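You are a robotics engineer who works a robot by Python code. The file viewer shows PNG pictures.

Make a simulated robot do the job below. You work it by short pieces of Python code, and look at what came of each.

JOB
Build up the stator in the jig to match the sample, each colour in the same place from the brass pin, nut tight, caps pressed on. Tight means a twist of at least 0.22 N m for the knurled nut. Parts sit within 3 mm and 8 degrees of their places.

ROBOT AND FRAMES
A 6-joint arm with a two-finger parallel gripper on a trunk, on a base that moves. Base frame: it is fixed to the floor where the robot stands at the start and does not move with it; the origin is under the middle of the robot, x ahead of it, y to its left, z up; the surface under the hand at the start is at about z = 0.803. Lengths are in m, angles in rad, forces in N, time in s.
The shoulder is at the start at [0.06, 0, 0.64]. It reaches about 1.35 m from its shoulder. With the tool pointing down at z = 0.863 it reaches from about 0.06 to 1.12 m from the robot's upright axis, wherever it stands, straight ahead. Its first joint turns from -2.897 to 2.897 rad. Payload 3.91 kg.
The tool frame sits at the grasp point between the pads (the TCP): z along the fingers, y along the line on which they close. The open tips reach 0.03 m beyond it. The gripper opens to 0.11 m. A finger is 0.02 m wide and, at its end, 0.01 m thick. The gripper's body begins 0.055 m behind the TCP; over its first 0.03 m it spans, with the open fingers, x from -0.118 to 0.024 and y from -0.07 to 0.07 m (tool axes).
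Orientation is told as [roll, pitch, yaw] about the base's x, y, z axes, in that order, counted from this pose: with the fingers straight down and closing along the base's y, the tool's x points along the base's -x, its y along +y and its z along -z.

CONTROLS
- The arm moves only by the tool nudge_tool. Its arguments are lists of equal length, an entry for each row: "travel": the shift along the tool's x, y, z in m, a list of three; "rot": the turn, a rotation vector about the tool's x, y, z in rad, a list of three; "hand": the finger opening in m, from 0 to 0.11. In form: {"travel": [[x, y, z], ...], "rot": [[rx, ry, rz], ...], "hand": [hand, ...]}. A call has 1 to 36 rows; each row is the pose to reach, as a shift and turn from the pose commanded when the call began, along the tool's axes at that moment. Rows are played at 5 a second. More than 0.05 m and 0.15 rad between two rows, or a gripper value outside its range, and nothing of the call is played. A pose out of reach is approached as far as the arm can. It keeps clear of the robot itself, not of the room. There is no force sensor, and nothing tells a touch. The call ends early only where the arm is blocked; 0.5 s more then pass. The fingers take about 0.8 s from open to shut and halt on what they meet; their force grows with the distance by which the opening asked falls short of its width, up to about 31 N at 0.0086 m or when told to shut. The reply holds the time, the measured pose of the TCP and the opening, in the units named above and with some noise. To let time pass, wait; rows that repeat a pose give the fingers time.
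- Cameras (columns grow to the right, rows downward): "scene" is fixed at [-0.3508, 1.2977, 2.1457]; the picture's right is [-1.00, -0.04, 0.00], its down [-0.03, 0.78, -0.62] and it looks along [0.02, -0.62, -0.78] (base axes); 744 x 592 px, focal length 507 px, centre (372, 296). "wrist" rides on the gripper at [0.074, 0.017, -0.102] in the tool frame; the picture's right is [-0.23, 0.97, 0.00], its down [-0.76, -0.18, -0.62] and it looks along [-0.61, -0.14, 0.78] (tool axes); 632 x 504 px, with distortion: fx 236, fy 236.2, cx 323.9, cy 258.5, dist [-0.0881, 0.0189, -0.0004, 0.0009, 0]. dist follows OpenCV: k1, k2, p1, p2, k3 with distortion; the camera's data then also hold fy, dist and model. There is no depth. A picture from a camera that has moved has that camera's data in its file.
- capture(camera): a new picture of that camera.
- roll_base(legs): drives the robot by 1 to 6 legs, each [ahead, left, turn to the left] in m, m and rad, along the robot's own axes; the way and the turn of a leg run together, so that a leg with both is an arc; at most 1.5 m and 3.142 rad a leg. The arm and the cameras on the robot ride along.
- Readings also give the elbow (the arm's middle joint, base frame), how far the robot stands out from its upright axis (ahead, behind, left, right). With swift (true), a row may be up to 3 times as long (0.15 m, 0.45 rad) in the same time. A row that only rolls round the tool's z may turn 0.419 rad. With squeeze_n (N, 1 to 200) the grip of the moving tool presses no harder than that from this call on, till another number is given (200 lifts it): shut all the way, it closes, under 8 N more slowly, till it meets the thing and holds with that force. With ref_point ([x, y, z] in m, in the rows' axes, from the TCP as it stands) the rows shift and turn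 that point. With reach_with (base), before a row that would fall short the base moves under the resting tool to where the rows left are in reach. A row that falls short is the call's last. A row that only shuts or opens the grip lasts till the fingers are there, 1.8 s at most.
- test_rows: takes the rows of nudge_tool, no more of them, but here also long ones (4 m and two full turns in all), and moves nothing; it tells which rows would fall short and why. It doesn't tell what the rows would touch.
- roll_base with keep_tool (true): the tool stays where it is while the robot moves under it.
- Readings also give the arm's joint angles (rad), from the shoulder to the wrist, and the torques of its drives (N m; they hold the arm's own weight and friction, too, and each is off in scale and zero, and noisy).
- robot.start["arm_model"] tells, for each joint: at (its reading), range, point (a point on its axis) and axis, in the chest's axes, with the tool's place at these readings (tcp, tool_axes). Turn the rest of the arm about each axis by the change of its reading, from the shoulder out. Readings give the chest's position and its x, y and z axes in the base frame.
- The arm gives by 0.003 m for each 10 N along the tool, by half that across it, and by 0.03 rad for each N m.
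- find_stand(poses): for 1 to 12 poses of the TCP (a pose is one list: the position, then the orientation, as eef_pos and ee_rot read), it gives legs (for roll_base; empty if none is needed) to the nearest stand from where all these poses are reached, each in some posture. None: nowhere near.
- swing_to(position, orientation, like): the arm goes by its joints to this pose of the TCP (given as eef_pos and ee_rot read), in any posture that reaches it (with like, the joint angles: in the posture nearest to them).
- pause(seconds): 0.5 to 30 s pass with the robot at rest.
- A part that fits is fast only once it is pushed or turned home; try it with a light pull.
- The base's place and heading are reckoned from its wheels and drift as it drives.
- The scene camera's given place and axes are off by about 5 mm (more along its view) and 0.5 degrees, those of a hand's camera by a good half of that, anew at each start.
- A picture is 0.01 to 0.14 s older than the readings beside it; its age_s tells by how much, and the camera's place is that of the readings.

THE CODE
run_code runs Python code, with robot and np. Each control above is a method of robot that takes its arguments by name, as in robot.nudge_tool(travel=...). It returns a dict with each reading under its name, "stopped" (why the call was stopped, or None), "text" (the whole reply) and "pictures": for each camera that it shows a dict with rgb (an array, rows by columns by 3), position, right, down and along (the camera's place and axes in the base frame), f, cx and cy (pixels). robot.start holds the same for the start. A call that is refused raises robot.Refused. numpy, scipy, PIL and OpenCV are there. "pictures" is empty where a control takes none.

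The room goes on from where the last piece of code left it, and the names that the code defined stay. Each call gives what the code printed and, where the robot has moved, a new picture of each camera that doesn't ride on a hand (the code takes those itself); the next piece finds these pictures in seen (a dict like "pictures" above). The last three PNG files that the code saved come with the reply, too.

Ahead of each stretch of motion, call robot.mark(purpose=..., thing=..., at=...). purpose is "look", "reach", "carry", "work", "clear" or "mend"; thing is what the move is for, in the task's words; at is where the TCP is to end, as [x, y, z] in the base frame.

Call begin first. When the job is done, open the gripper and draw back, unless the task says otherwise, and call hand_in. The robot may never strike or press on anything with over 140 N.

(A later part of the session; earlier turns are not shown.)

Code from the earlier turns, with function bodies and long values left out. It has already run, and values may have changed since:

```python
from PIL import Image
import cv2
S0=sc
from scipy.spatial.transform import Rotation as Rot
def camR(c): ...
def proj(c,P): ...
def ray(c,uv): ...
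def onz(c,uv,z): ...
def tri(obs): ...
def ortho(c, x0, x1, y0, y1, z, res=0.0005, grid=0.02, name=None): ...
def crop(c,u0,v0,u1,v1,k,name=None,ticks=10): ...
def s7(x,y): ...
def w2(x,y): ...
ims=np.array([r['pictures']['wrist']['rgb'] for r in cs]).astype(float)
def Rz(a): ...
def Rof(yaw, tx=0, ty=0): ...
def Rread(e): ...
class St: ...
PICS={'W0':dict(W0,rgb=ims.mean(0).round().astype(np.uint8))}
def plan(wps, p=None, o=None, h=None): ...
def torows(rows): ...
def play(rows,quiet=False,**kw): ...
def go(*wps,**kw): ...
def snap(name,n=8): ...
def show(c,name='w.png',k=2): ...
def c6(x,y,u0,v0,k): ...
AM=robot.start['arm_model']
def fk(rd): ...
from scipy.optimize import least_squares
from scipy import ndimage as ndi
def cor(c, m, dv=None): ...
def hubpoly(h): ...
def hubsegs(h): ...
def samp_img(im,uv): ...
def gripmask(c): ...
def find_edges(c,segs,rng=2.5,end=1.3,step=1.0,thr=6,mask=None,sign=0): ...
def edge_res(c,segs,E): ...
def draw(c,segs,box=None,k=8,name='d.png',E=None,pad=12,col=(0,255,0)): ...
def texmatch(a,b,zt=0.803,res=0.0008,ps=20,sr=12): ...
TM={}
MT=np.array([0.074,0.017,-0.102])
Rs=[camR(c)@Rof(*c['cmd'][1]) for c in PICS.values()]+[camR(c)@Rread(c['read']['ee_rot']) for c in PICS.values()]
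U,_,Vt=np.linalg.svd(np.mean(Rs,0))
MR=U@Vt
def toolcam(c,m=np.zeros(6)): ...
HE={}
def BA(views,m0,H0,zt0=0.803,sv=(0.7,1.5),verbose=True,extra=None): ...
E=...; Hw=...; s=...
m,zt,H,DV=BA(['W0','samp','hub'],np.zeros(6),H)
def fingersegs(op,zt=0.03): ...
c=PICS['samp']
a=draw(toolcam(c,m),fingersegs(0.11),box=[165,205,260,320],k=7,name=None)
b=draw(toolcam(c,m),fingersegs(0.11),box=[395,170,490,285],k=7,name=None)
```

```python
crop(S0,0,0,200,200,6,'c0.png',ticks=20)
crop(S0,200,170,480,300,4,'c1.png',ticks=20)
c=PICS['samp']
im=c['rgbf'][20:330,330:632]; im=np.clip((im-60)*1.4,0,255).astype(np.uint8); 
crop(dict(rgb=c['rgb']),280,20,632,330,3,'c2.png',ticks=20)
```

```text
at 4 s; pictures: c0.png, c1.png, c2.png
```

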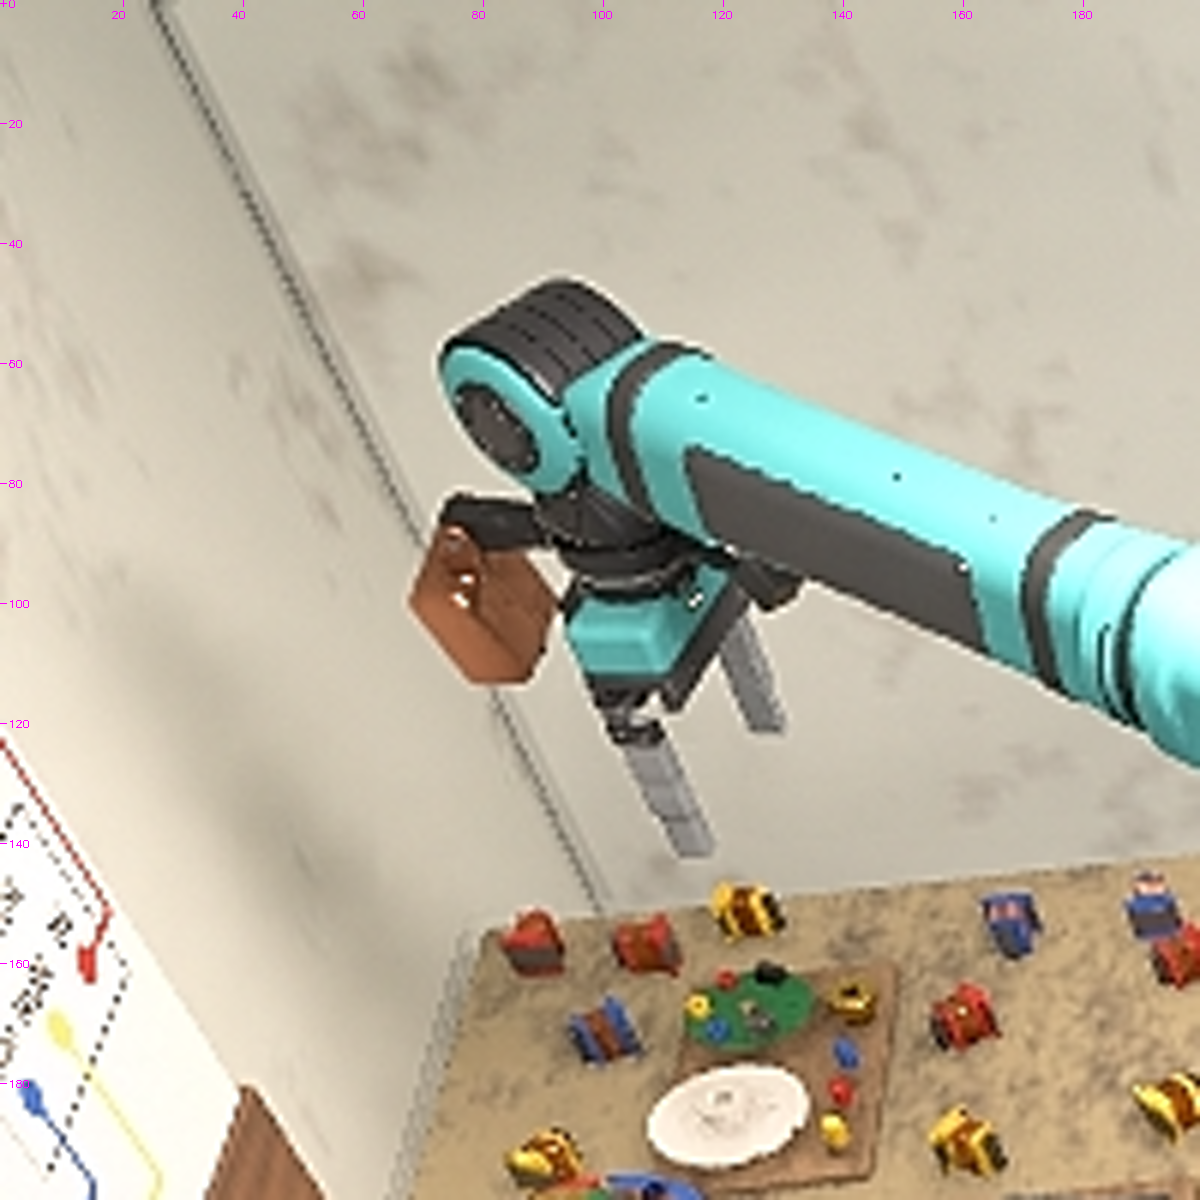

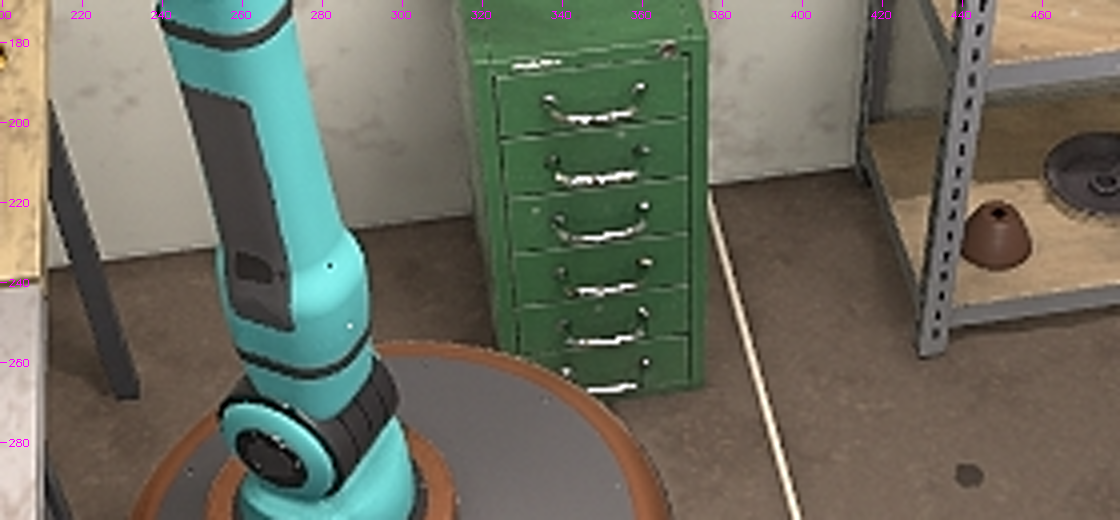

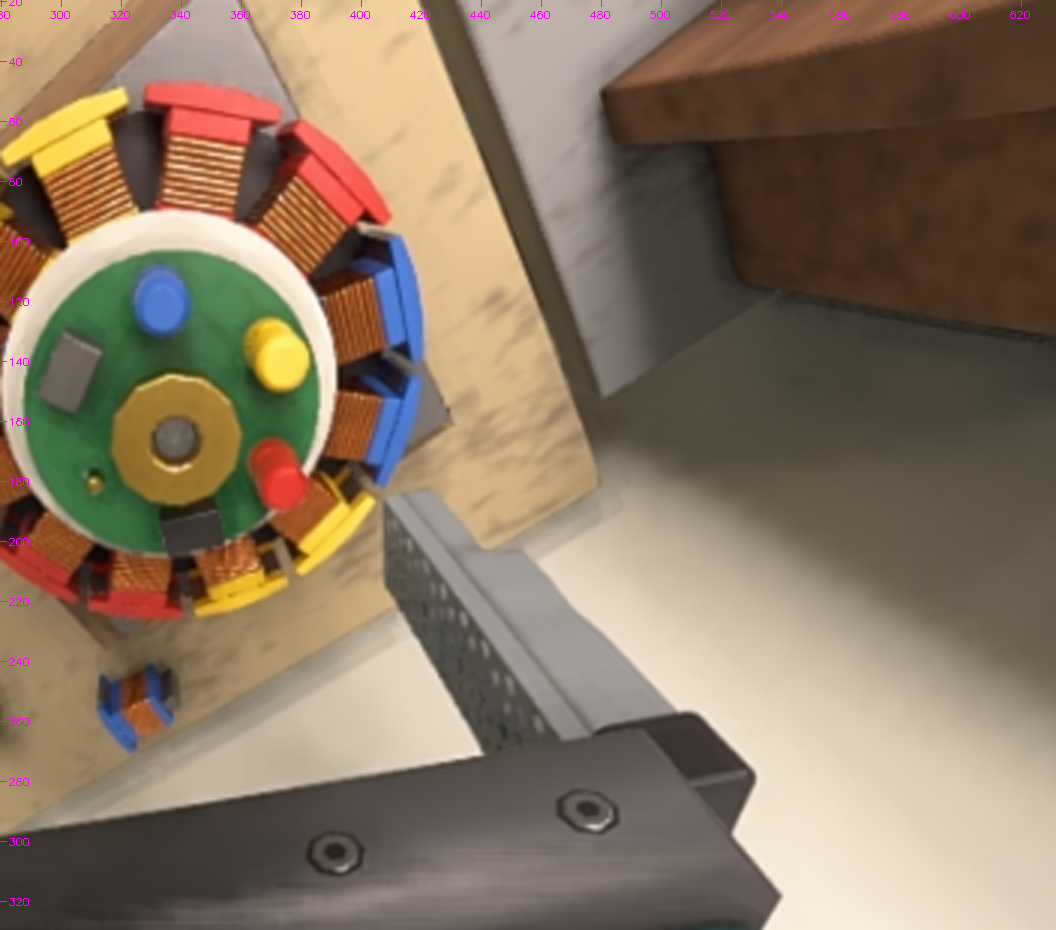

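```python
a=onz(S0,(214,236.5),0);b=onz(S0,(412,211),0);print(a,b,np.degrees(np.arctan2(*(a-b)[[1,0]])))
d=(a-b)/np.linalg.norm(a-b);n=np.array([-d[1],d[0],0])
for uv in((25,0),(62,77),(99,150)):
    r=ray(S0,uv);t=(a-S0['position'])@n/(r@n);q=S0['position']+t*r;print(q,'along',q@d)
for nm,uv in(('table far right corner',(80,155)),('near right',(211,141))):
    q=onz(S0,uv,0.803);print(nm,q,q@d,q@n)
print('side wall n',a@n)
c=cor(PICS['samp'],m)
for uv in((479,181),(380,236),(300,284),(480.5,152),(539,116.5)):
    q=onz(c,uv,0.803);print(uv,q,q@d)
```

```text
[ 0.66608544 -0.82228111  0.        ] [-0.51572021 -1.08791958  0.        ] 12.668024811047944
[ 1.0436816  -0.73740754  1.33364169] along 0.8565605809070903
[ 1.04849676 -0.73632522  1.02862506] along 0.8614958795252338
[ 1.04604489 -0.73687634  0.65957246] along 0.8589828337236964
table far right corner [ 0.98032827 -0.50216741  0.803     ] 0.8463380287693292 -0.7049308968513984
near right [ 0.43625445 -0.62383576  0.803     ] 0.2888264659679339 -0.7043211403965652
side wall n -0.9483380950322207
(479, 181) [0.82658585 0.10397076 0.803     ] 0.8292653029834318
(380, 236) [ 0.85570112 -0.05052723  0.803     ] 0.823790147969569
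(300, 284) [ 0.89425129 -0.21463461  0.803     ] 0.8254128615485875
(480.5, 152) [0.78589003 0.10829135 0.803     ] 0.7905076592640264
(539, 116.5) [0.77075224 0.18054767 0.803     ] 0.7915843052665906
at 4 s; pictures: none, as the robot has not moved
```

```python
# coil model: u radial (0 at the middle of the winding), v across, w up from its foot plane
CP=dict(f0=-0.0215,f1=-0.0145,fw0=0.0048,fw1=0.003,fz0=0.004,fz1=0.030,a1=-0.0095,aw=0.011,h=0.034,ww=0.0103,b0=0.0085,b1=0.014,bw=0.011,s1=0.0175,s2=0.020,sw=0.018,sz0=0.0,sz1=0.034,wd=0.0007)
def coil_parts(P):
    g=P
    rect=lambda u0,u1,w:[(u0,-w),(u1,-w),(u1,w),(u0,w)]
    sw=g['sw']
    return [([(g['f0'],-g['fw0']),(g['f1'],-g['fw1']),(g['f1'],g['fw1']),(g['f0'],g['fw0'])],g['fz0'],g['fz1']),
     (rect(g['f1'],g['a1'],g['aw']),0,g['h']),
     (rect(g['a1'],g['b0'],g['ww']),g['wd'],g['h']-g['wd']),
     (rect(g['b0'],g['b1'],g['bw']),0,g['h']),
     ([(g.get('s0',g['b1']),-sw),(g['s1'],-sw),(g['s2']-(g['s2']-g['s1'])/9,-sw/3),(g['s2']-(g['s2']-g['s1'])/9,sw/3),(g['s1'],sw),(g.get('s0',g['b1']),sw)],g['sz0'],g['sz1'])]
def prism_segs(parts):
    S=[];tag=[]
    for k,(pl,z0,z1) in enumerate(parts):
        n=len(pl)
        for i in range(n):
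            a,b=pl[i],pl[(i+1)%n]
            S+=[[(*a,z1),(*b,z1)],[(*a,z0),(*b,z0)],[(*a,z0),(*a,z1)]];tag+=[(k,'top',i),(k,'bot',i),(k,'ver',i)]
    return np.array(S,float),tag
def occluded(parts,eye,P,eps=0.00025):
    # eye, P in the model frame; True where a convex prism hides P
    hid=np.zeros(len(P),bool);D=P-eye
    for pl,z0,z1 in parts:
        pl=np.array(pl,float);e=np.roll(pl,-1,0)-pl;N=np.c_[e[:,1],-e[:,0],np.zeros(len(pl))];N/=np.linalg.norm(N,axis=1,keepdims=True)
        d=(N[:,:2]*pl).sum(1);N=np.vstack([N,[0,0,1],[0,0,-1]]);d=np.r_[d,z1,-z0]-eps
        den=D@N.T;num=d-N@eye
        with np.errstate(divide='ignore',invalid='ignore'): t=num/den
        t0=np.where(den<0,t,-np.inf).max(1);t1=np.where(den>0,t,np.inf).min(1)
        hid|=(t0<t1)&(t0<1)&(t1>0)
    return hid
def poseRT(x):
    # x: X,Y,Z,phi[,tilt u,tilt v]
    R=Rz(x[3])
    if len(x)>4: R=R@Rot.from_rotvec([x[4],x[5],0]).as_matrix()
    return R,np.array(x[:3])
def wsegs(S,x): R,T=poseRT(x); return S@R.T+T
def vis_pieces(c,parts,x,n=12):
    S,tag=prism_segs(parts);R,T=poseRT(x);eye=R.T@(c['position']-T)
    ts=np.linspace(0,1,n+1);A=S[:,None,0]+(S[:,1]-S[:,0])[:,None]*ts[None,:,None]
    mid=(A[:,1:]+A[:,:-1])/2;ok=~occluded(parts,eye,mid.reshape(-1,3))
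    Q=np.stack([A[:,:-1],A[:,1:]],2).reshape(-1,2,3)[ok]
    return Q@R.T+T
def tile(ims,name,h=520,cols=3):
    ims=[cv2.resize(i,(int(i.shape[1]*h/i.shape[0]),h),interpolation=cv2.INTER_AREA) for i in ims]
    rows=[np.hstack(ims[i:i+cols]) for i in range(0,len(ims),cols)];w=max(r.shape[1] for r in rows)
    Image.fromarray(np.vstack([np.pad(r,((0,0),(0,w-r.shape[1]),(0,0))) for r in rows])).save(name)
def CV(v): return cor(PICS[v],m,DV.get(v))
x=[0.532,-0.263,0.803,np.radians(-17)]
ims_=[]
for v in('W0','samp','hub'):
    c=CV(v);pc=vis_pieces(c,coil_parts(CP),x);uv=proj(c,pc);mid=uv.reshape(-1,2).mean(0).astype(int);rr={'W0':20,'samp':36,'hub':28}[v]
    box=[mid[0]-rr,mid[1]-rr,mid[0]+rr,mid[1]+rr]
    ims_.append((draw(c,pc,box=box,k=12,name=None),crop(c,*box,12)))
tile([i[0] for i in ims_]+[i[1] for i in ims_],'d.png',h=480)
```

```text
at 4 s; pictures: d.png
```

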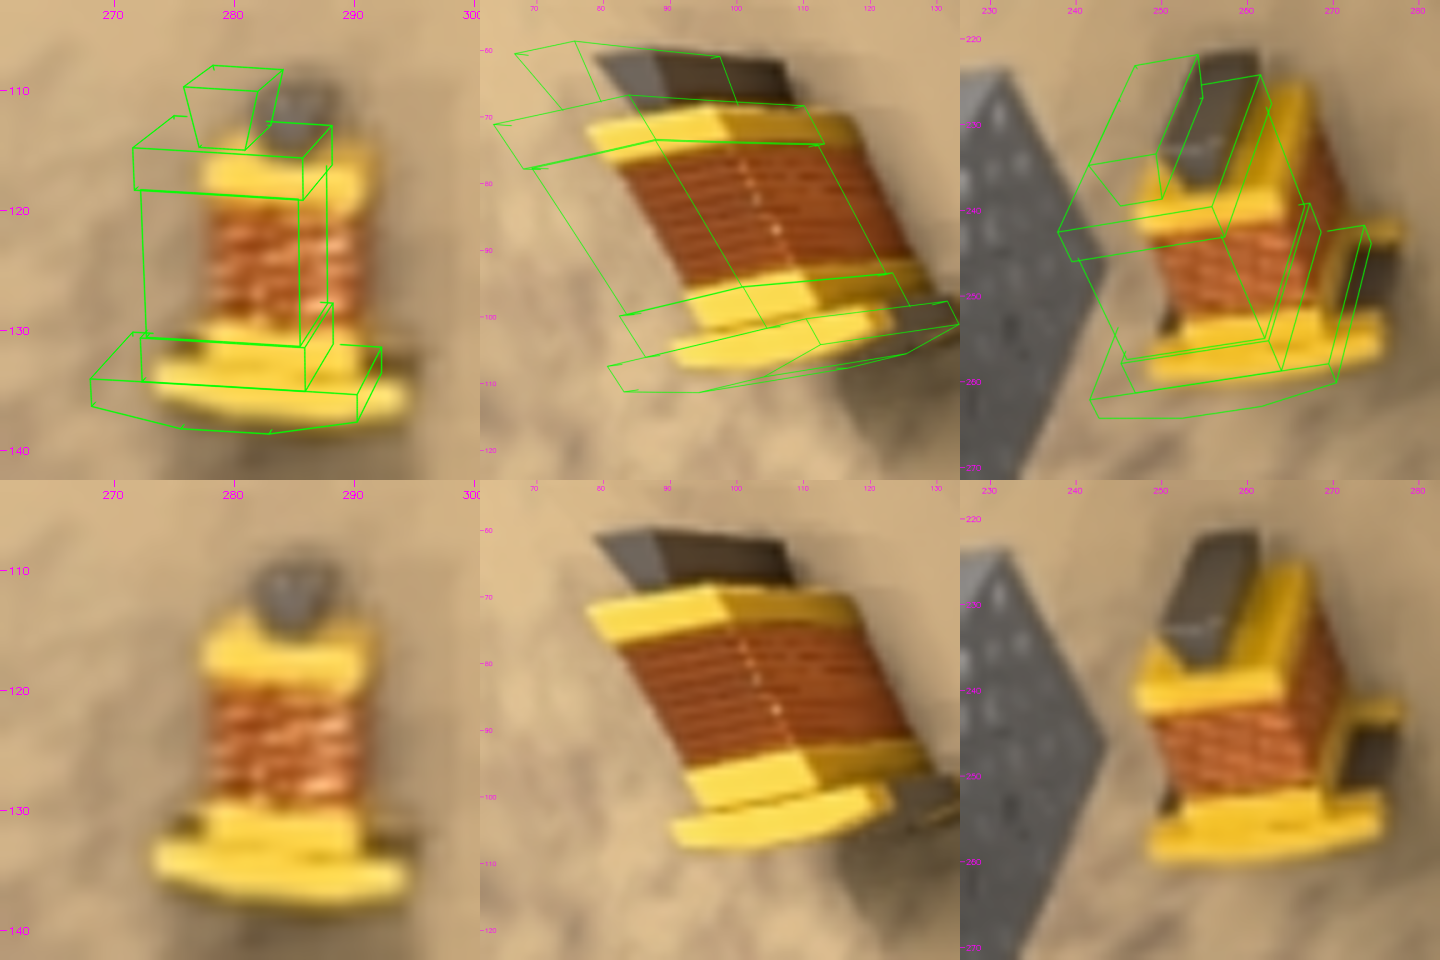

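```python
CS=[CV(v) for v in('W0','samp','hub')]
for nm,uvs in {'infl -v':[(277.5,116.3),(77.5,71.3),(246.5,238.7)],'infl +v':[(289.8,116.5),(97.5,68.2),(263.5,237.2)],
 'shoe -v':[(273.3,134.2),(91.5,107),(248.3,258.5)],'shoe +v':[(294.3,136),(122,102),(275.8,256)],
 'foot top -v':[None,(78.5,60.8),(249.8,233)],'foot top +v':[None,(87,59.5),(257.2,232.7)],'foot bot +v':[None,(107,61.5),(261.5,221.2)],
 'infl bot +v':[None,(117.5,70),(267.2,225)],'shoe bot +v':[None,(137,97.5),(278,241)]}.items():
    p,e=tri([(c,u) for c,u in zip(CS,uvs) if u]);print(nm,p.round(4),e)
```

```text
infl -v [ 0.5187 -0.2619  0.8304] [array([-0. , -0.7]), array([0.9, 0.6]), array([-0.1,  0.6])]
infl +v [ 0.5252 -0.2427  0.8299] [array([0.5, 0.3]), array([-0.3,  0.3]), array([-0.5, -0.4])]
shoe -v [ 0.5431 -0.2778  0.8308] [array([-0.3, -0. ]), array([ 0.2, -0.4]), array([0.2, 0.3])]
shoe +v [ 0.5551 -0.2449  0.8304] [array([0.1, 0.6]), array([-0.5, -0.5]), array([-0. , -0.4])]
foot top -v [ 0.5138 -0.2531  0.8302] [array([ 0.1, -0.1]), array([-0.1,  0.1])]
foot top +v [ 0.517  -0.2445  0.831 ] [array([-0.1,  0.1]), array([ 0.1, -0.1])]
foot bot +v [ 0.5169 -0.2446  0.8052] [array([-0.,  0.]), array([ 0., -0.])]
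infl bot +v [ 0.5258 -0.2427  0.8025] [array([-0.1,  0.1]), array([ 0.1, -0.1])]
shoe bot +v [ 0.5531 -0.245   0.8014] [array([ 0., -0.]), array([-0.,  0.])]
at 4 s; pictures: none, as the robot has not moved
```

```python
robot.mark(purpose='reach',thing='yellow coil',at=[0.5357,-0.257,0.848])
r=go(dict(p=[0.525,-0.235,0.915],yaw=np.radians(-18),h=0.055),dict(p=[0.5357,-0.257,0.885],yaw=np.radians(-19),h=0.044,v=0.025))
c=snap('y1',24); show(c)
crop(c,270,160,380,300,8,'c0.png')
```

```text
t 6.6 cmd [ 0.5357 -0.257   0.885 ] [-0.332  0.     0.   ] err mm [-1.2 -0.4  2.2] rot [ 0.003 -0.     0.001] open 0.0441 q7 -0.169 stopped None
at 7 s; pictures: scene, w.png, c0.png
```

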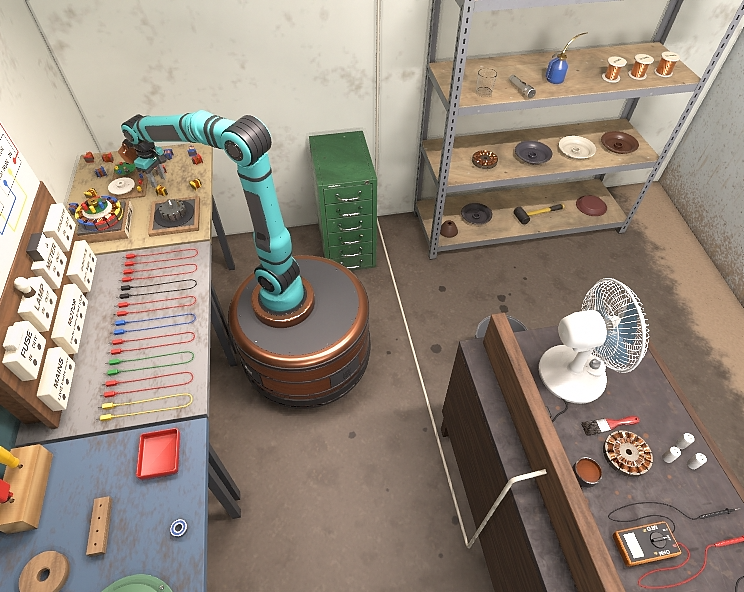

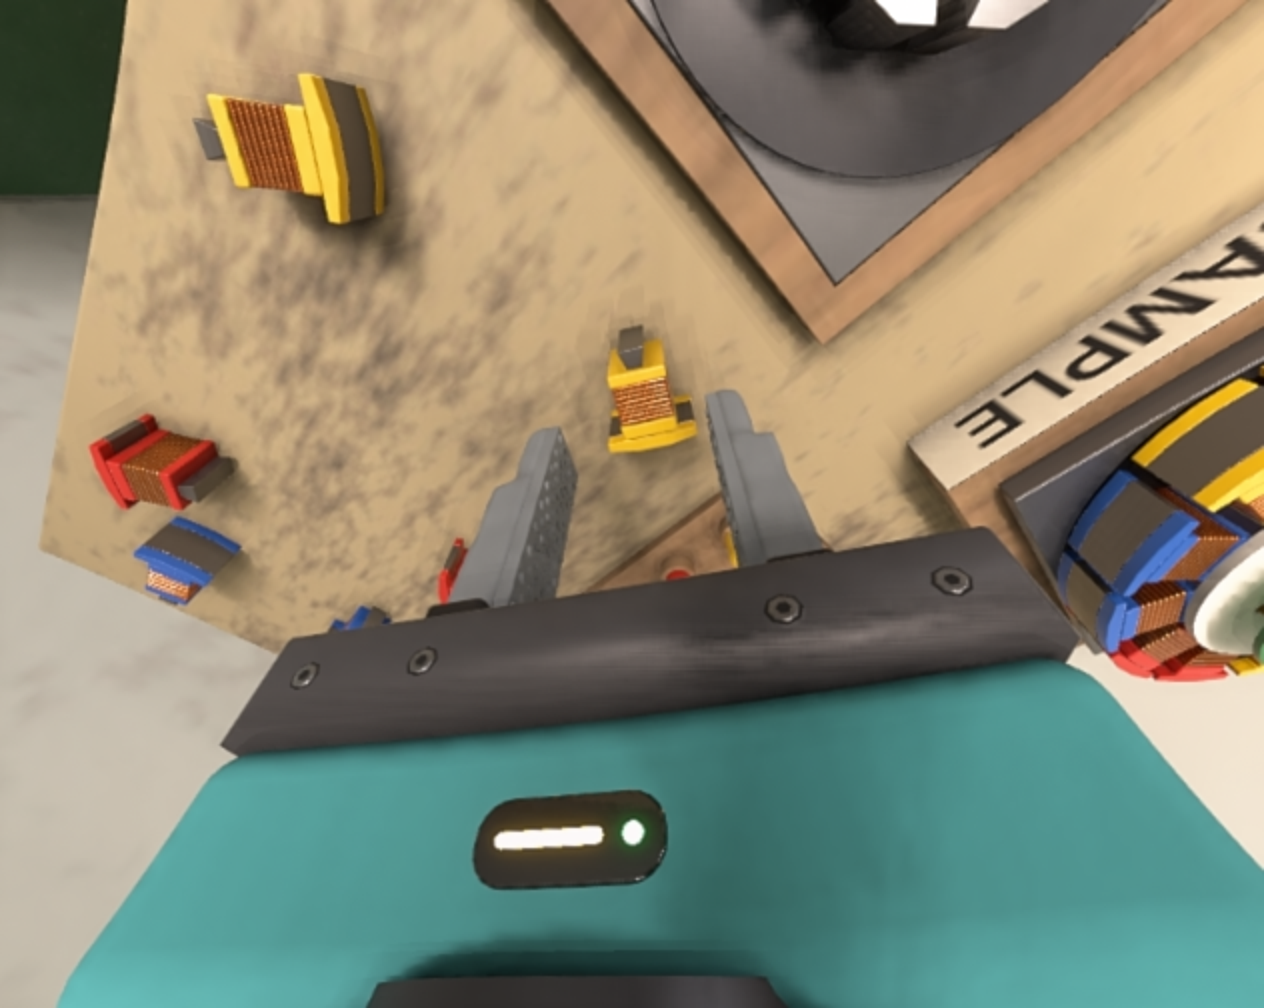

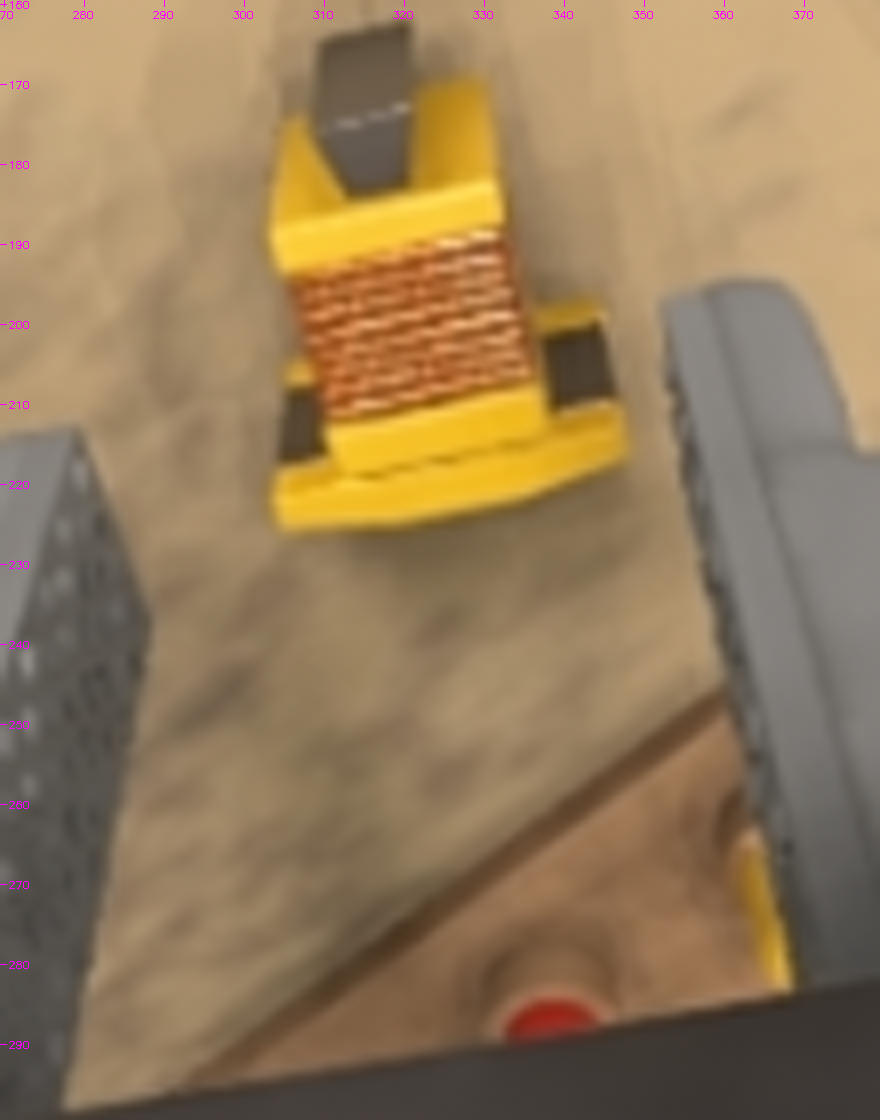

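```python
import warnings; warnings.filterwarnings('ignore')
def cor(c,m,dv=None):
    R=camR(c); U,_,Vt=np.linalg.svd(R); R=U@Vt
    p=c['position']+R.T@(np.asarray(m[:3])*1e-3); R=Rot.from_rotvec(np.asarray(m[3:6])*1e-3).as_matrix().T@R
    if dv is not None:
        p=p+np.asarray(dv[:3])*1e-3; R=R@Rot.from_rotvec(np.asarray(dv[3:6])*1e-3).as_matrix().T
    d=dict(c); d.update(position=p,right=R[0],down=R[1],along=R[2])
    if len(m)>6: d.update(f=236.0+m[6],fy=236.2+m[6],cx=323.9+m[7],cy=258.5+m[8])
    return d
def fsegs(op,fp=(0,0,0)):
    S=[];zt=0.03+fp[1]*1e-3;w=0.01+fp[2]*1e-3
    for s in(-1,1):
        y=s*(op/2+fp[0]*1e-3)
        S+=[[[w,y,zt],[-w,y,zt]],[[w,y,zt],[w,y,-0.025]],[[-w,y,zt],[-w,y,-0.012]],[[w,y,zt],[w,y+s*0.003,zt]]]
    return np.array(S)
FE={}
def finger_edges(v,use,fp,m):
    c=toolcam(PICS[v],m);E=find_edges(c,fsegs(c['read']['opening'],fp),rng=3,step=1.5);FE[v]=E[np.isin(E[:,0],use)];return c
for a in('W0','hub','samp'):
    TM[a,'y1']=texmatch(PICS[a],PICS['y1']);print(a,len(TM[a,'y1']))
rob=lambda e:np.sign(e)*np.sqrt(2*(np.sqrt(1+e*e)-1))
def BA(views,m0,H0,sv=(0.7,1.5),si=(1,0.7),verbose=True,wh=0.25):
    nv=len(views)
    def un(x): return x[:9],x[9]*1e-3,x[10:18]*1e-3,x[18:21],x[21:].reshape(nv,6)
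    def f(x,parts=False):
        m,zt,h,fp,dv=un(x); C={v:cor(PICS[v],m,dv[i]) for i,v in enumerate(views)}
        r=[m[:3]/3,m[3:6]/5,[m[6]/si[0]],m[7:9]/si[1],fp/np.array([1,0.5,0.5]),[(zt-0.803)/0.002],(dv[:,:3]/sv[0]).ravel(),(dv[:,3:]/sv[1]).ravel()];info={}
        for (a,b),M in TM.items():
            if a in C and b in C and len(M):
                e=(onz(C[a],M[:,:2],zt)-onz(C[b],M[:,2:4],zt))[:,:2].ravel()/0.0004; r.append(rob(e)*min(1,np.sqrt(60/len(M))));info['t'+a+b]=e*0.4
        sg=hubsegs(h)
        for v,E in HE.items():
            if v in C: e=edge_res(C[v],sg,E)/0.25; r.append(wh*rob(e));info['h'+v]=e*0.25
        for v,E in FE.items():
            e=edge_res(toolcam(PICS[v],m),fsegs(PICS[v]['read']['opening'],fp),E)/0.3; r.append(0.4*rob(e));info['f'+v]=e*0.3
        return info if parts else np.concatenate(r)
    s=least_squares(f,np.r_[m0,803,H0*1e3,0,0,0,np.zeros(nv*6)])
    m,zt,h,fp,dv=un(s.x); sd=np.sqrt(np.diag(np.linalg.inv(s.jac.T@s.jac)))
    if verbose:
        print('mount',m.round(2),'+-',sd[:9].round(2),'fp',fp.round(2)); print('zt',round(zt,4),sd[9].round(2),'hub',h.round(5),sd[10:14].round(2),'cost',round(s.cost,1),len(s.fun))
        for i,v in enumerate(views): print(' ',v,dv[i].round(2))
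        print({k:round(float(np.median(abs(e))*1.48),2) for k,e in f(s.x,True).items()})
    return m,zt,h,fp,dict(zip(views,dv))
m=np.r_[m,0,0,0];fp=np.array([1.3,0,0])
for it in range(2):
    finger_edges('samp',[0,1,2,3,4,5,6,7],fp,m);finger_edges('hub',[0,1,2,3,4,5,6,7],fp,m);finger_edges('y1',[0,1,2,3,7],fp,m)
    m,zt,H,fp,DV=BA(['W0','samp','hub','y1'],m,H)
o=[]
for v,box in(('hub',[175,210,255,310]),('hub',[395,175,475,275]),('y1',[255,190,375,305])):
    o.append(draw(toolcam(PICS[v],m),fsegs(PICS[v]['read']['opening'],fp),box=box,k=7,name=None,E=FE[v]))
tile(o,'d.png',h=600)
```

```text
W0 131
hub 53
samp 5
mount [ 1.52  1.89  0.32 -5.45 11.54  0.66 -0.36 -0.62 -0.34] +- [0.26 0.39 0.64 1.85 1.7  1.11 0.53 0.39 0.51] fp [ 1.09  0.03 -0.23]
zt 0.803 0.96 hub [ 0.44826 -0.12345  0.8544  -0.04129  0.03774  0.0054   0.04469  0.00329] [0.54 0.44 0.98 2.25] cost 84.0 1948
  W0 [-0.23  0.33  0.67 -1.55  1.02 -1.75]
  samp [ 0.1  -1.03 -0.73 -0.49 -0.12 -0.23]
  hub [ 0.07  0.19  0.44  4.16 -3.33  2.38]
  y1 [ 0.06  0.52 -0.38 -1.05  1.19  0.46]
{'tW0hub': 0.06, 'tW0samp': 0.07, 'thubsamp': 0.18, 'tW0y1': 0.05, 'thuby1': 0.05, 'tsampy1': 0.27, 'hhub': 0.14, 'hW0': 0.22, 'fsamp': 0.12, 'fhub': 0.12, 'fy1': 0.16}
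mount [ 1.52  1.92  0.24 -5.39 11.65  0.56 -0.37 -0.6  -0.36] +- [0.26 0.39 0.64 1.85 1.7  1.09 0.53 0.39 0.51] fp [ 1.1   0.03 -0.22]
zt 0.8031 0.96 hub [ 0.44823 -0.12345  0.85448 -0.04117  0.03774  0.0054   0.0447   0.00329] [0.54 0.44 0.98 2.24] cost 75.0 1948
  W0 [-0.22  0.33  0.66 -1.55  1.01 -1.76]
  samp [ 0.1  -1.02 -0.73 -0.47 -0.11 -0.24]
  hub [ 0.06  0.18  0.44  4.16 -3.33  2.38]
  y1 [ 0.06  0.51 -0.38 -1.06  1.19  0.46]
{'tW0hub': 0.06, 'tW0samp': 0.07, 'thubsamp': 0.18, 'tW0y1': 0.05, 'thuby1': 0.05, 'tsampy1': 0.27, 'hhub': 0.15, 'hW0': 0.22, 'fsamp': 0.12, 'fhub': 0.13, 'fy1': 0.15}
at 7 s; pictures: d.png
```

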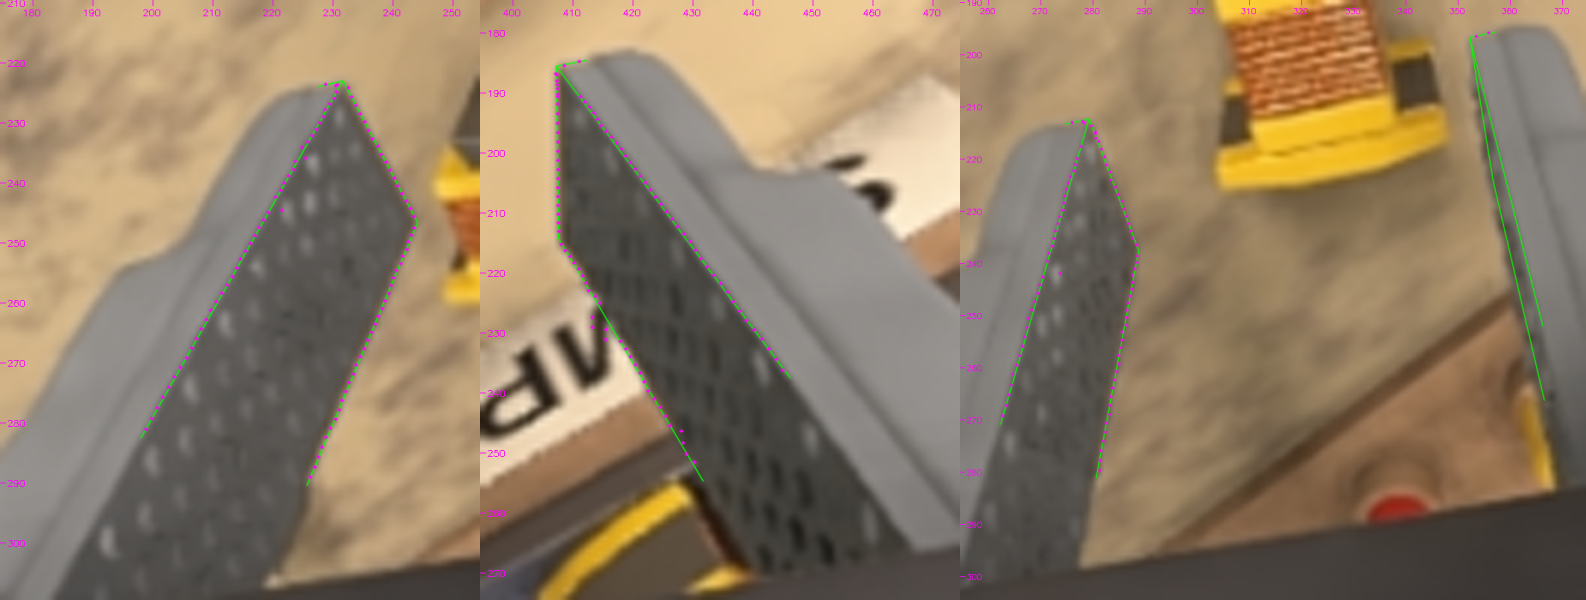

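```python
def find_edges_v(c,parts,x,use=None,rng=1.5,end=1.2,mask=None,extra_occ=None,thr=6):
    S,tag=prism_segs(parts);R,T=poseRT(x);W=S@R.T+T
    E=find_edges(c,W,rng=rng,end=end,mask=mask,thr=thr)
    if len(E)==0: return E
    i=E[:,0].astype(int);P=S[i,0]+(S[i,1]-S[i,0])*E[:,1:2];eye=R.T@(c['position']-T)
    ok=~occluded(parts,eye,P)
    d=S[i,1]-S[i,0];d/=np.linalg.norm(d,axis=1,keepdims=True)
    ok&=~occluded(parts,eye,P+d*0.0007)&~occluded(parts,eye,P-d*0.0007)
    if use: ok&=np.array([use(tag[k]) for k in i])
    return E[ok]
def cuse(t):
    k,ty,i=t
    if k==0: return not(ty=='ver' and i in(1,2)) and not (i==1 and ty!='ver')
    if k==2: return ty=='top' and i in(0,2)
    if k==3: return not(i==1 and ty!='ver') and not (ty=='ver' and i in(1,2))
    if k==4: return not(ty=='ver' and i in(2,3))
    return True
CP=dict(f0=-0.0215,f1=-0.0140,fw0=0.0048,fw1=0.0026,fz0=0.002,fz1=0.027,a1=-0.0095,aw=0.0105,h=0.028,ww=0.0100,b0=0.0085,b1=0.014,bw=0.0105,s0=0.0145,s1=0.018,s2=0.020,sw=0.0175,sz0=0.0,sz1=0.028,wd=0.0005)
def coarse(c,x,parts,rng=0.006,ra=0.15,z=None):
    # grid search on edge strength
    im=cv2.GaussianBlur(c['rgbf'],(0,0),0.9);gx=cv2.Sobel(im,cv2.CV_32F,1,0);gy=cv2.Sobel(im,cv2.CV_32F,0,1)
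    best=(-1,None)
    for da in np.arange(-ra,ra+1e-6,0.05):
        x1=np.array(x,float);x1[3]+=da;pc=vis_pieces(c,parts,x1,n=6);mid=pc.mean(1);u=proj(c,pc);d=u[:,1]-u[:,0];L=np.linalg.norm(d,axis=1);nr=np.c_[-d[:,1],d[:,0]]/L[:,None]
        g=np.arange(-rng,rng+1e-9,0.0007);D=np.stack(np.meshgrid(g,g,[0.],indexing='ij'),-1).reshape(-1,3)
        uv=proj(c,mid[None]+D[:,None]).astype(np.float32)
        a=cv2.remap(gx,uv[...,0],uv[...,1],cv2.INTER_LINEAR)*nr[None,:,0,None]+cv2.remap(gy,uv[...,0],uv[...,1],cv2.INTER_LINEAR)*nr[None,:,1,None]
        sc=(np.sqrt(np.linalg.norm(a,axis=-1))*L).sum(1)/L.sum();k=sc.argmax()
        if sc[k]>best[0]: x1[:3]+=D[k];best=(sc[k],x1)
    return best[1]
def fitpose(cs,x,free=(0,1,3),P=None,its=4,masks=None,parts=None,use=cuse,prior=None):
    parts=parts or coil_parts(P or CP);S,_=prism_segs(parts);x=np.array(x,float);free=list(free);sc=np.array([1e-3,1e-3,1e-3,.02,.02,.02])[free]
    for it in range(its):
        Es=[find_edges_v(c,parts,x,use,rng=2.0 if it==0 else 1.3,mask=masks[i] if masks else None) for i,c in enumerate(cs)]
        def f(y):
            z=x.copy();z[free]+=y*sc;W=wsegs(S,z);r=[rob(edge_res(c,W,E)/0.3) for c,E in zip(cs,Es)]
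            if prior: r.append((z-prior[0])/prior[1])
            return np.concatenate(r)
        s=least_squares(f,np.zeros(len(free)));x[free]+=s.x*sc
    e=np.concatenate([edge_res(c,wsegs(S,x),E) for c,E in zip(cs,Es)])
    return x,Es,(len(e),round(float(np.median(abs(e))*1.48),2))
COIL={'Y1':np.array([0.5385,-0.257,0.803,np.radians(-19)]),'Y2':np.array([0.415,-0.30,0.803,np.radians(50)])}
COIL['Y1']=coarse(CV('y1'),COIL['Y1'],coil_parts(CP));COIL['Y2']=coarse(CV('y1'),COIL['Y2'],coil_parts(CP),rng=0.015,ra=0.3)
obs=[('Y1','y1'),('Y1','samp'),('Y1','hub'),('Y2','y1'),('Y2','hub')]
def fitshape(items,keys,P,its=5):
    # items: [camera, pose, free]
    P=dict(P)
    for it in range(its):
        Es=[find_edges_v(c,coil_parts(P),x,cuse,rng=1.3,mask=mk) for c,x,fr,mk in items]
        def un(y):
            Q=dict(P);Q.update({k:P[k]+y[i]*1e-3 for i,k in enumerate(keys)});xs=[];j=len(keys)
            for c,x,fr,mk in items:
                z=x.copy();z[list(fr)]+=y[j:j+len(fr)]*np.array([1e-3,1e-3,1e-3,.02,.02,.02])[list(fr)];j+=len(fr);xs.append(z)
            return Q,xs
        def f(y):
            Q,xs=un(y);S,_=prism_segs(coil_parts(Q))
            return np.concatenate([rob(edge_res(it_[0],wsegs(S,z),E)/0.3) for it_,z,E in zip(items,xs,Es)]+[y[:len(keys)]/0.7])
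        s=least_squares(f,np.zeros(len(keys)+sum(len(i[2]) for i in items)));P,xs=un(s.x)
        for i,z in zip(items,xs): i[1]=z
    return P,Es,s
items=[[CV(v),fitpose([CV(v)],COIL[k])[0],(0,1,3),None] for k,v in obs]
CP,Es,s=fitshape(items,['f0','fw0','fw1','fz0','fz1','a1','aw','h','ww','b0','b1','bw','s0','s1','s2','sw','sz1'],CP)
print({k:round(v*1e3,2) for k,v in CP.items()})
for o_,i in zip(obs,items): print(o_,i[1].round(4))
tile([draw(i[0],vis_pieces(i[0],coil_parts(CP),i[1]),k=None,name=None,E=E,pad=5) for i,E in zip(items,Es)],'d.png',h=520)
```

```text
{'f0': np.float64(-21.1), 'f1': -14.0, 'fw0': np.float64(4.82), 'fw1': np.float64(2.78), 'fz0': np.float64(-0.91), 'fz1': np.float64(25.18), 'a1': np.float64(-9.62), 'aw': np.float64(10.24), 'h': np.float64(26.6), 'ww': np.float64(10.05), 'b0': np.float64(6.54), 'b1': np.float64(14.0), 'bw': np.float64(10.56), 's0': np.float64(14.27), 's1': np.float64(17.28), 's2': np.float64(19.59), 'sw': np.float64(17.32), 'sz0': 0.0, 'sz1': np.float64(29.66), 'wd': 0.5}
('Y1', 'y1') [ 0.537  -0.2572  0.803  -0.3337]
('Y1', 'samp') [ 0.5351 -0.2585  0.803  -0.3343]
('Y1', 'hub') [ 0.5375 -0.2585  0.803  -0.3593]
('Y2', 'y1') [ 0.4116 -0.3037  0.803   0.8814]
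('Y2', 'hub') [ 0.4124 -0.3041  0.803   0.9018]
at 7 s; pictures: d.png
```

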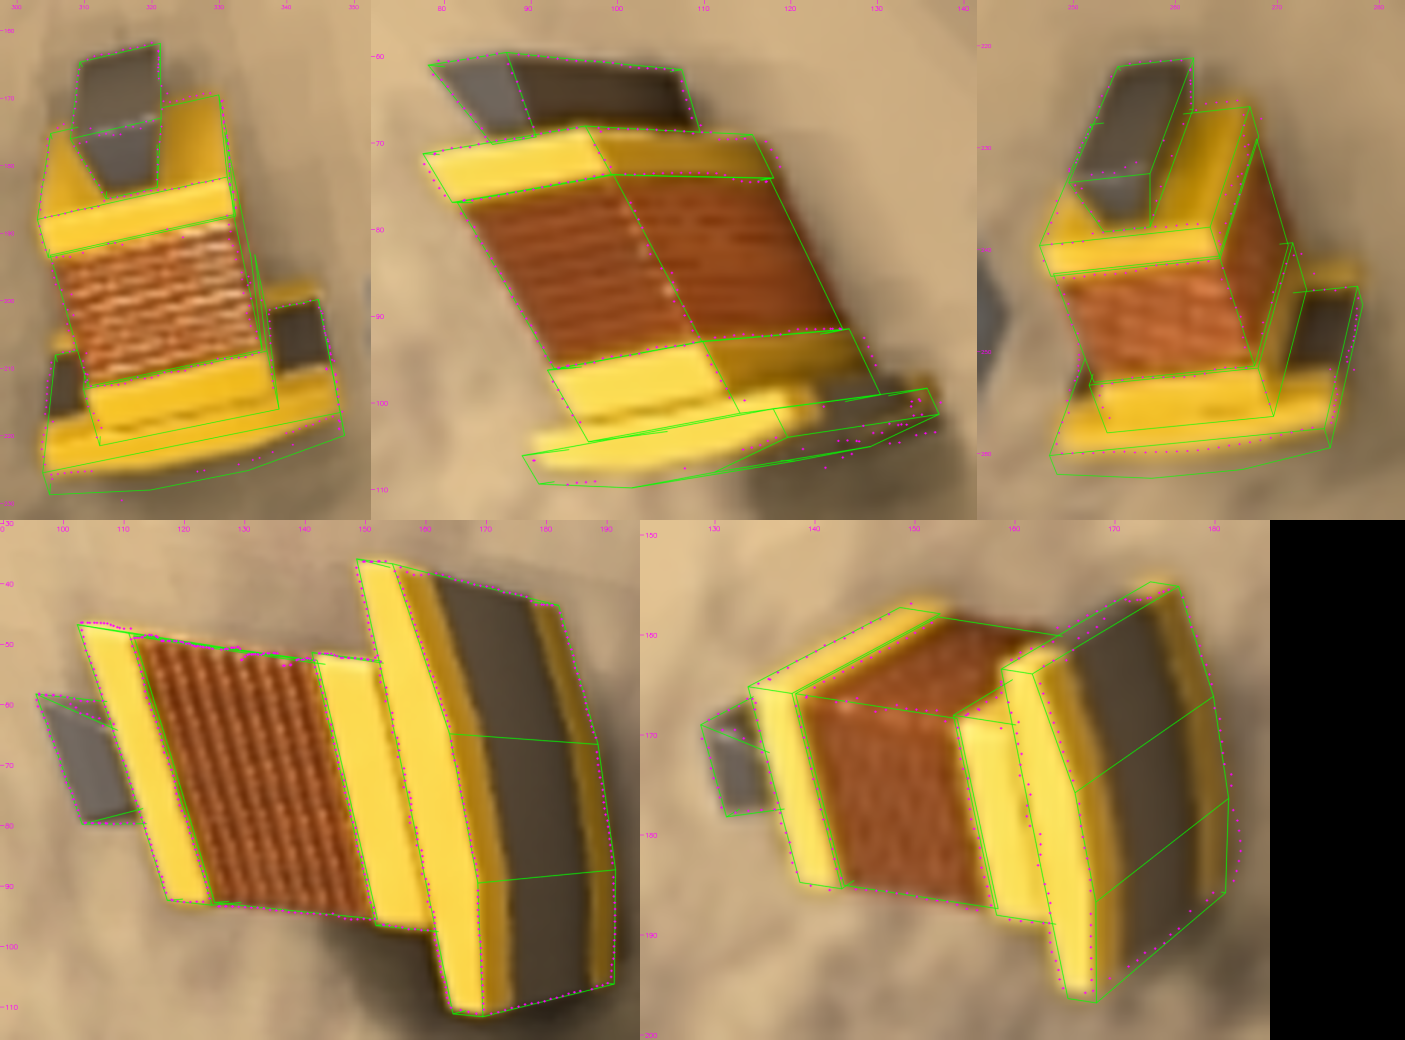

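```python
CP=dict(f0=-0.0211,f1=-0.0140,fw0=0.0048,fw1=0.0026,fz0=0.000,fz1=0.027,a1=-0.0098,aw=0.0104,h=0.028,ww=0.0100,b0=0.0062,b1=0.0115,bw=0.0104,s0=0.0118,s1=0.0150,s2=0.0172,sw=0.0173,sz0=0.0,sz1=0.028,wd=0.0005)
def fitshape2(groups,keys,P,its=6,sig=1.0):
    # groups: [cameras, pose, free, masks]
    P=dict(P);SC=np.array([1e-3,1e-3,1e-3,.02,.02,.02])
    for it in range(its):
        Es=[[find_edges_v(c,coil_parts(P),x,cuse,rng=1.4,mask=mk[j] if mk else None) for j,c in enumerate(cs)] for cs,x,fr,mk in groups]
        def un(y):
            Q=dict(P);Q.update({k:float(P[k]+y[i]*1e-3) for i,k in enumerate(keys)});xs=[];j=len(keys)
            if 's0' not in keys: Q['s0']=Q['b1']+0.0002
            for c,x,fr,mk in groups:
                z=x.copy();z[list(fr)]+=y[j:j+len(fr)]*SC[list(fr)];j+=len(fr);xs.append(z)
            return Q,xs
        def f(y):
            Q,xs=un(y);S,_=prism_segs(coil_parts(Q))
            return np.concatenate([rob(edge_res(c,wsegs(S,z),E)/0.3) for g,z,EE in zip(groups,xs,Es) for c,E in zip(g[0],EE)]+[y[:len(keys)]/sig])
        s=least_squares(f,np.zeros(len(keys)+sum(len(g[2]) for g in groups)));P,xs=un(s.x)
        for g,z in zip(groups,xs): g[1]=z
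    return P,Es,s
groups=[[[CV('y1'),CV('samp'),CV('hub')],np.array([0.5368,-0.2575,0.803,-0.334,0,0]),(0,1,2,3),None],[[CV('y1'),CV('hub')],np.array([0.4128,-0.3025,0.803,0.885,0,0]),(0,1,2,3),None]]
CP,Es,s=fitshape2(groups,['f0','fw0','fw1','fz0','fz1','a1','aw','h','ww','b0','b1','bw','s1','s2','sw','sz1','sz0'],CP)
print({k:round(v*1e3,2) for k,v in CP.items()})
for g in groups: print(g[1].round(4))
tile([draw(c,vis_pieces(c,coil_parts(CP),g[1]),k=None,name=None,E=E,pad=5) for g,EE in zip(groups,Es) for c,E in zip(g[0],EE)],'d.png',h=520)
```

```text
{'f0': -21.13, 'f1': -14.0, 'fw0': 4.71, 'fw1': 2.99, 'fz0': 1.2, 'fz1': 26.65, 'a1': -9.69, 'aw': 10.09, 'h': 28.27, 'ww': 9.86, 'b0': 6.18, 'b1': 11.87, 'bw': 10.37, 's0': 12.07, 's1': 15.44, 's2': 17.59, 'sw': 17.14, 'sz0': -0.56, 'sz1': 28.59, 'wd': 0.5}
[ 0.5362 -0.2566  0.8041 -0.3333  0.      0.    ]
[ 0.4129 -0.3019  0.8043  0.8812  0.      0.    ]
at 7 s; pictures: d.png
```

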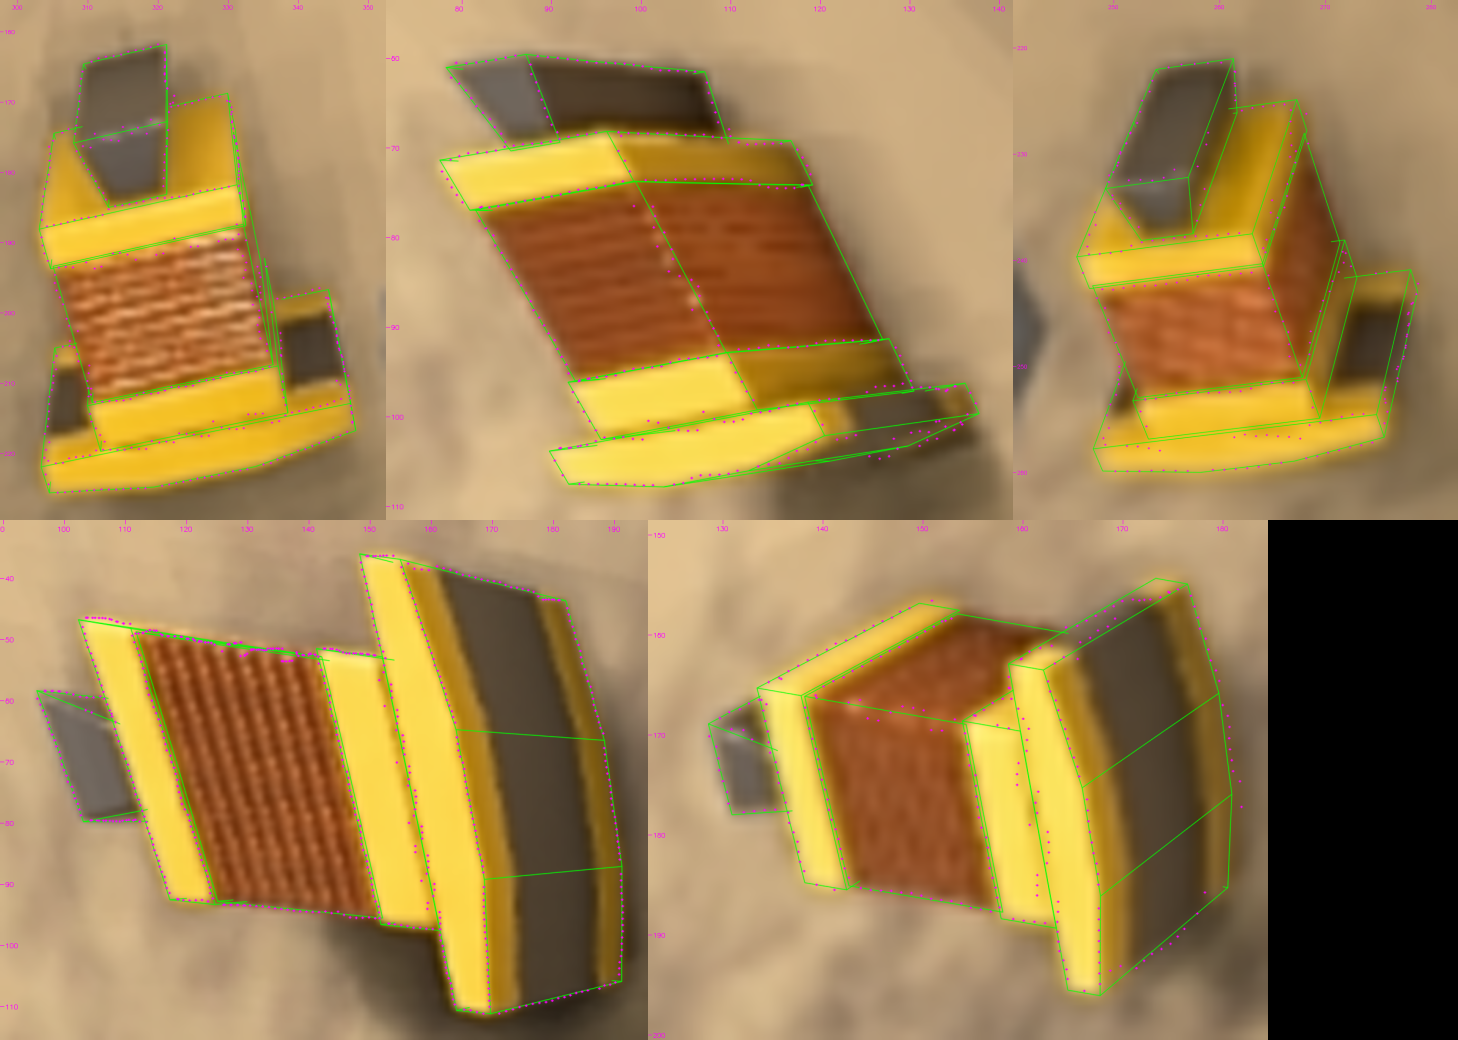

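```python
def tcp_of(c):
    t=toolcam(c,m);R=camR(c).T@camR(t);return c['position']-R@t['position'],R
def rv(Ra,Rb): return Rot.from_matrix(Ra@Rb.T).as_rotvec()*1e3
for v in PICS:
    p,R=tcp_of(CV(v));pc,oc,_=PICS[v]['cmd'];rd=PICS[v]['read'];p2,R2=tcp_of(cor(PICS[v],m));p3,R3=fk(rd)
    print(v,'vis-cmd',((p-pc)*1e3).round(1),rv(R,Rof(*oc)).round(1),'| cam-cmd',((p2-pc)*1e3).round(1),rv(R2,Rof(*oc)).round(1),'| read-cmd',((rd['eef_pos']-pc)*1e3).round(1),rv(Rread(rd['ee_rot']),Rof(*oc)).round(1),'| fk',((p3-pc)*1e3).round(1),rv(R3,Rof(*oc)).round(1))
CP.update(sz0=0.,fz0=0.0015,h=0.029,sz1=0.0293,fz1=0.0275)
parts=coil_parts(CP);S_,tag_=prism_segs(parts)
def ringposes(y): return [np.array([y[0]+y[4]*np.cos(y[3]+k*np.pi/6),y[1]+y[4]*np.sin(y[3]+k*np.pi/6),y[2],y[3]+k*np.pi/6]) for k in range(12)]
y=np.array([0.6875,-0.064,0.853,np.radians(-2),0.0593]);cs=[CV('samp')]
u2=lambda t:t[1]=='top' and (t[0]==4 or (t[0]==3 and t[2]!=1))
for it in range(8):
    Es=[[find_edges_v(c,parts,x,u2,rng=2.5 if it<4 else 1.3) for x in ringposes(y)] for c in cs]
    s=least_squares(lambda y:np.concatenate([rob(edge_res(c,wsegs(S_,x),E)/0.3) for c,EE in zip(cs,Es) for x,E in zip(ringposes(y),EE)]),y,x_scale=1e-3);y=s.x
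print(y,np.degrees(y[3]));SAMP=y
draw(cs[0],np.concatenate([vis_pieces(cs[0],parts,x) for x in ringposes(y)]),k=6,E=np.concatenate(Es[0]))
```

```text
W0 vis-cmd [-0.1  0.2 -0.2] [-0.4  0.2 -1. ] | cam-cmd [ 0.3  0.2 -0.9] [ 1.2 -0.8  0.8] | read-cmd [0.  0.  0.5] [ 2. -2. -1.] | fk [-2.2  1.3  1.9] [ 0.9 -3.1  0.3]
samp vis-cmd [-1.2  2.1 -1. ] [ 3.1  0.3 -2.4] | cam-cmd [-1.3  3.2 -0.2] [ 3.6  0.4 -2.2] | read-cmd [ 0.9  2.1 -1.1] [ 5.1 -0.1 -1. ] | fk [-2.5  3.6  0.3] [ 2.5 -1.  -1.2]
hub vis-cmd [2.  0.4 1.1] [ 4.5 -3.8  2.8] | cam-cmd [ 1.6 -0.3  0.6] [ 0.3 -0.5  0.4] | read-cmd [1.2 0.6 0. ] [ 3.2  0.2 -0. ] | fk [-2.   0.9  1.6] [ 1.1 -2.8 -1.3]
y1 vis-cmd [-1.8 -0.6  2.8] [ 2.6  1.7 -1.3] | cam-cmd [-1.8 -1.   3.2] [ 3.6  0.5 -1.7] | read-cmd [-1.2 -0.4  2.2] [ 3.2 -0.   0.6] | fk [-4.9 -0.6  3.4] [ 2.9 -1.  -1.4]
[ 0.68851393 -0.06382394  0.85276392 -0.02640943  0.05881934] -1.5131486640215952
at 7 s; pictures: d.png
```

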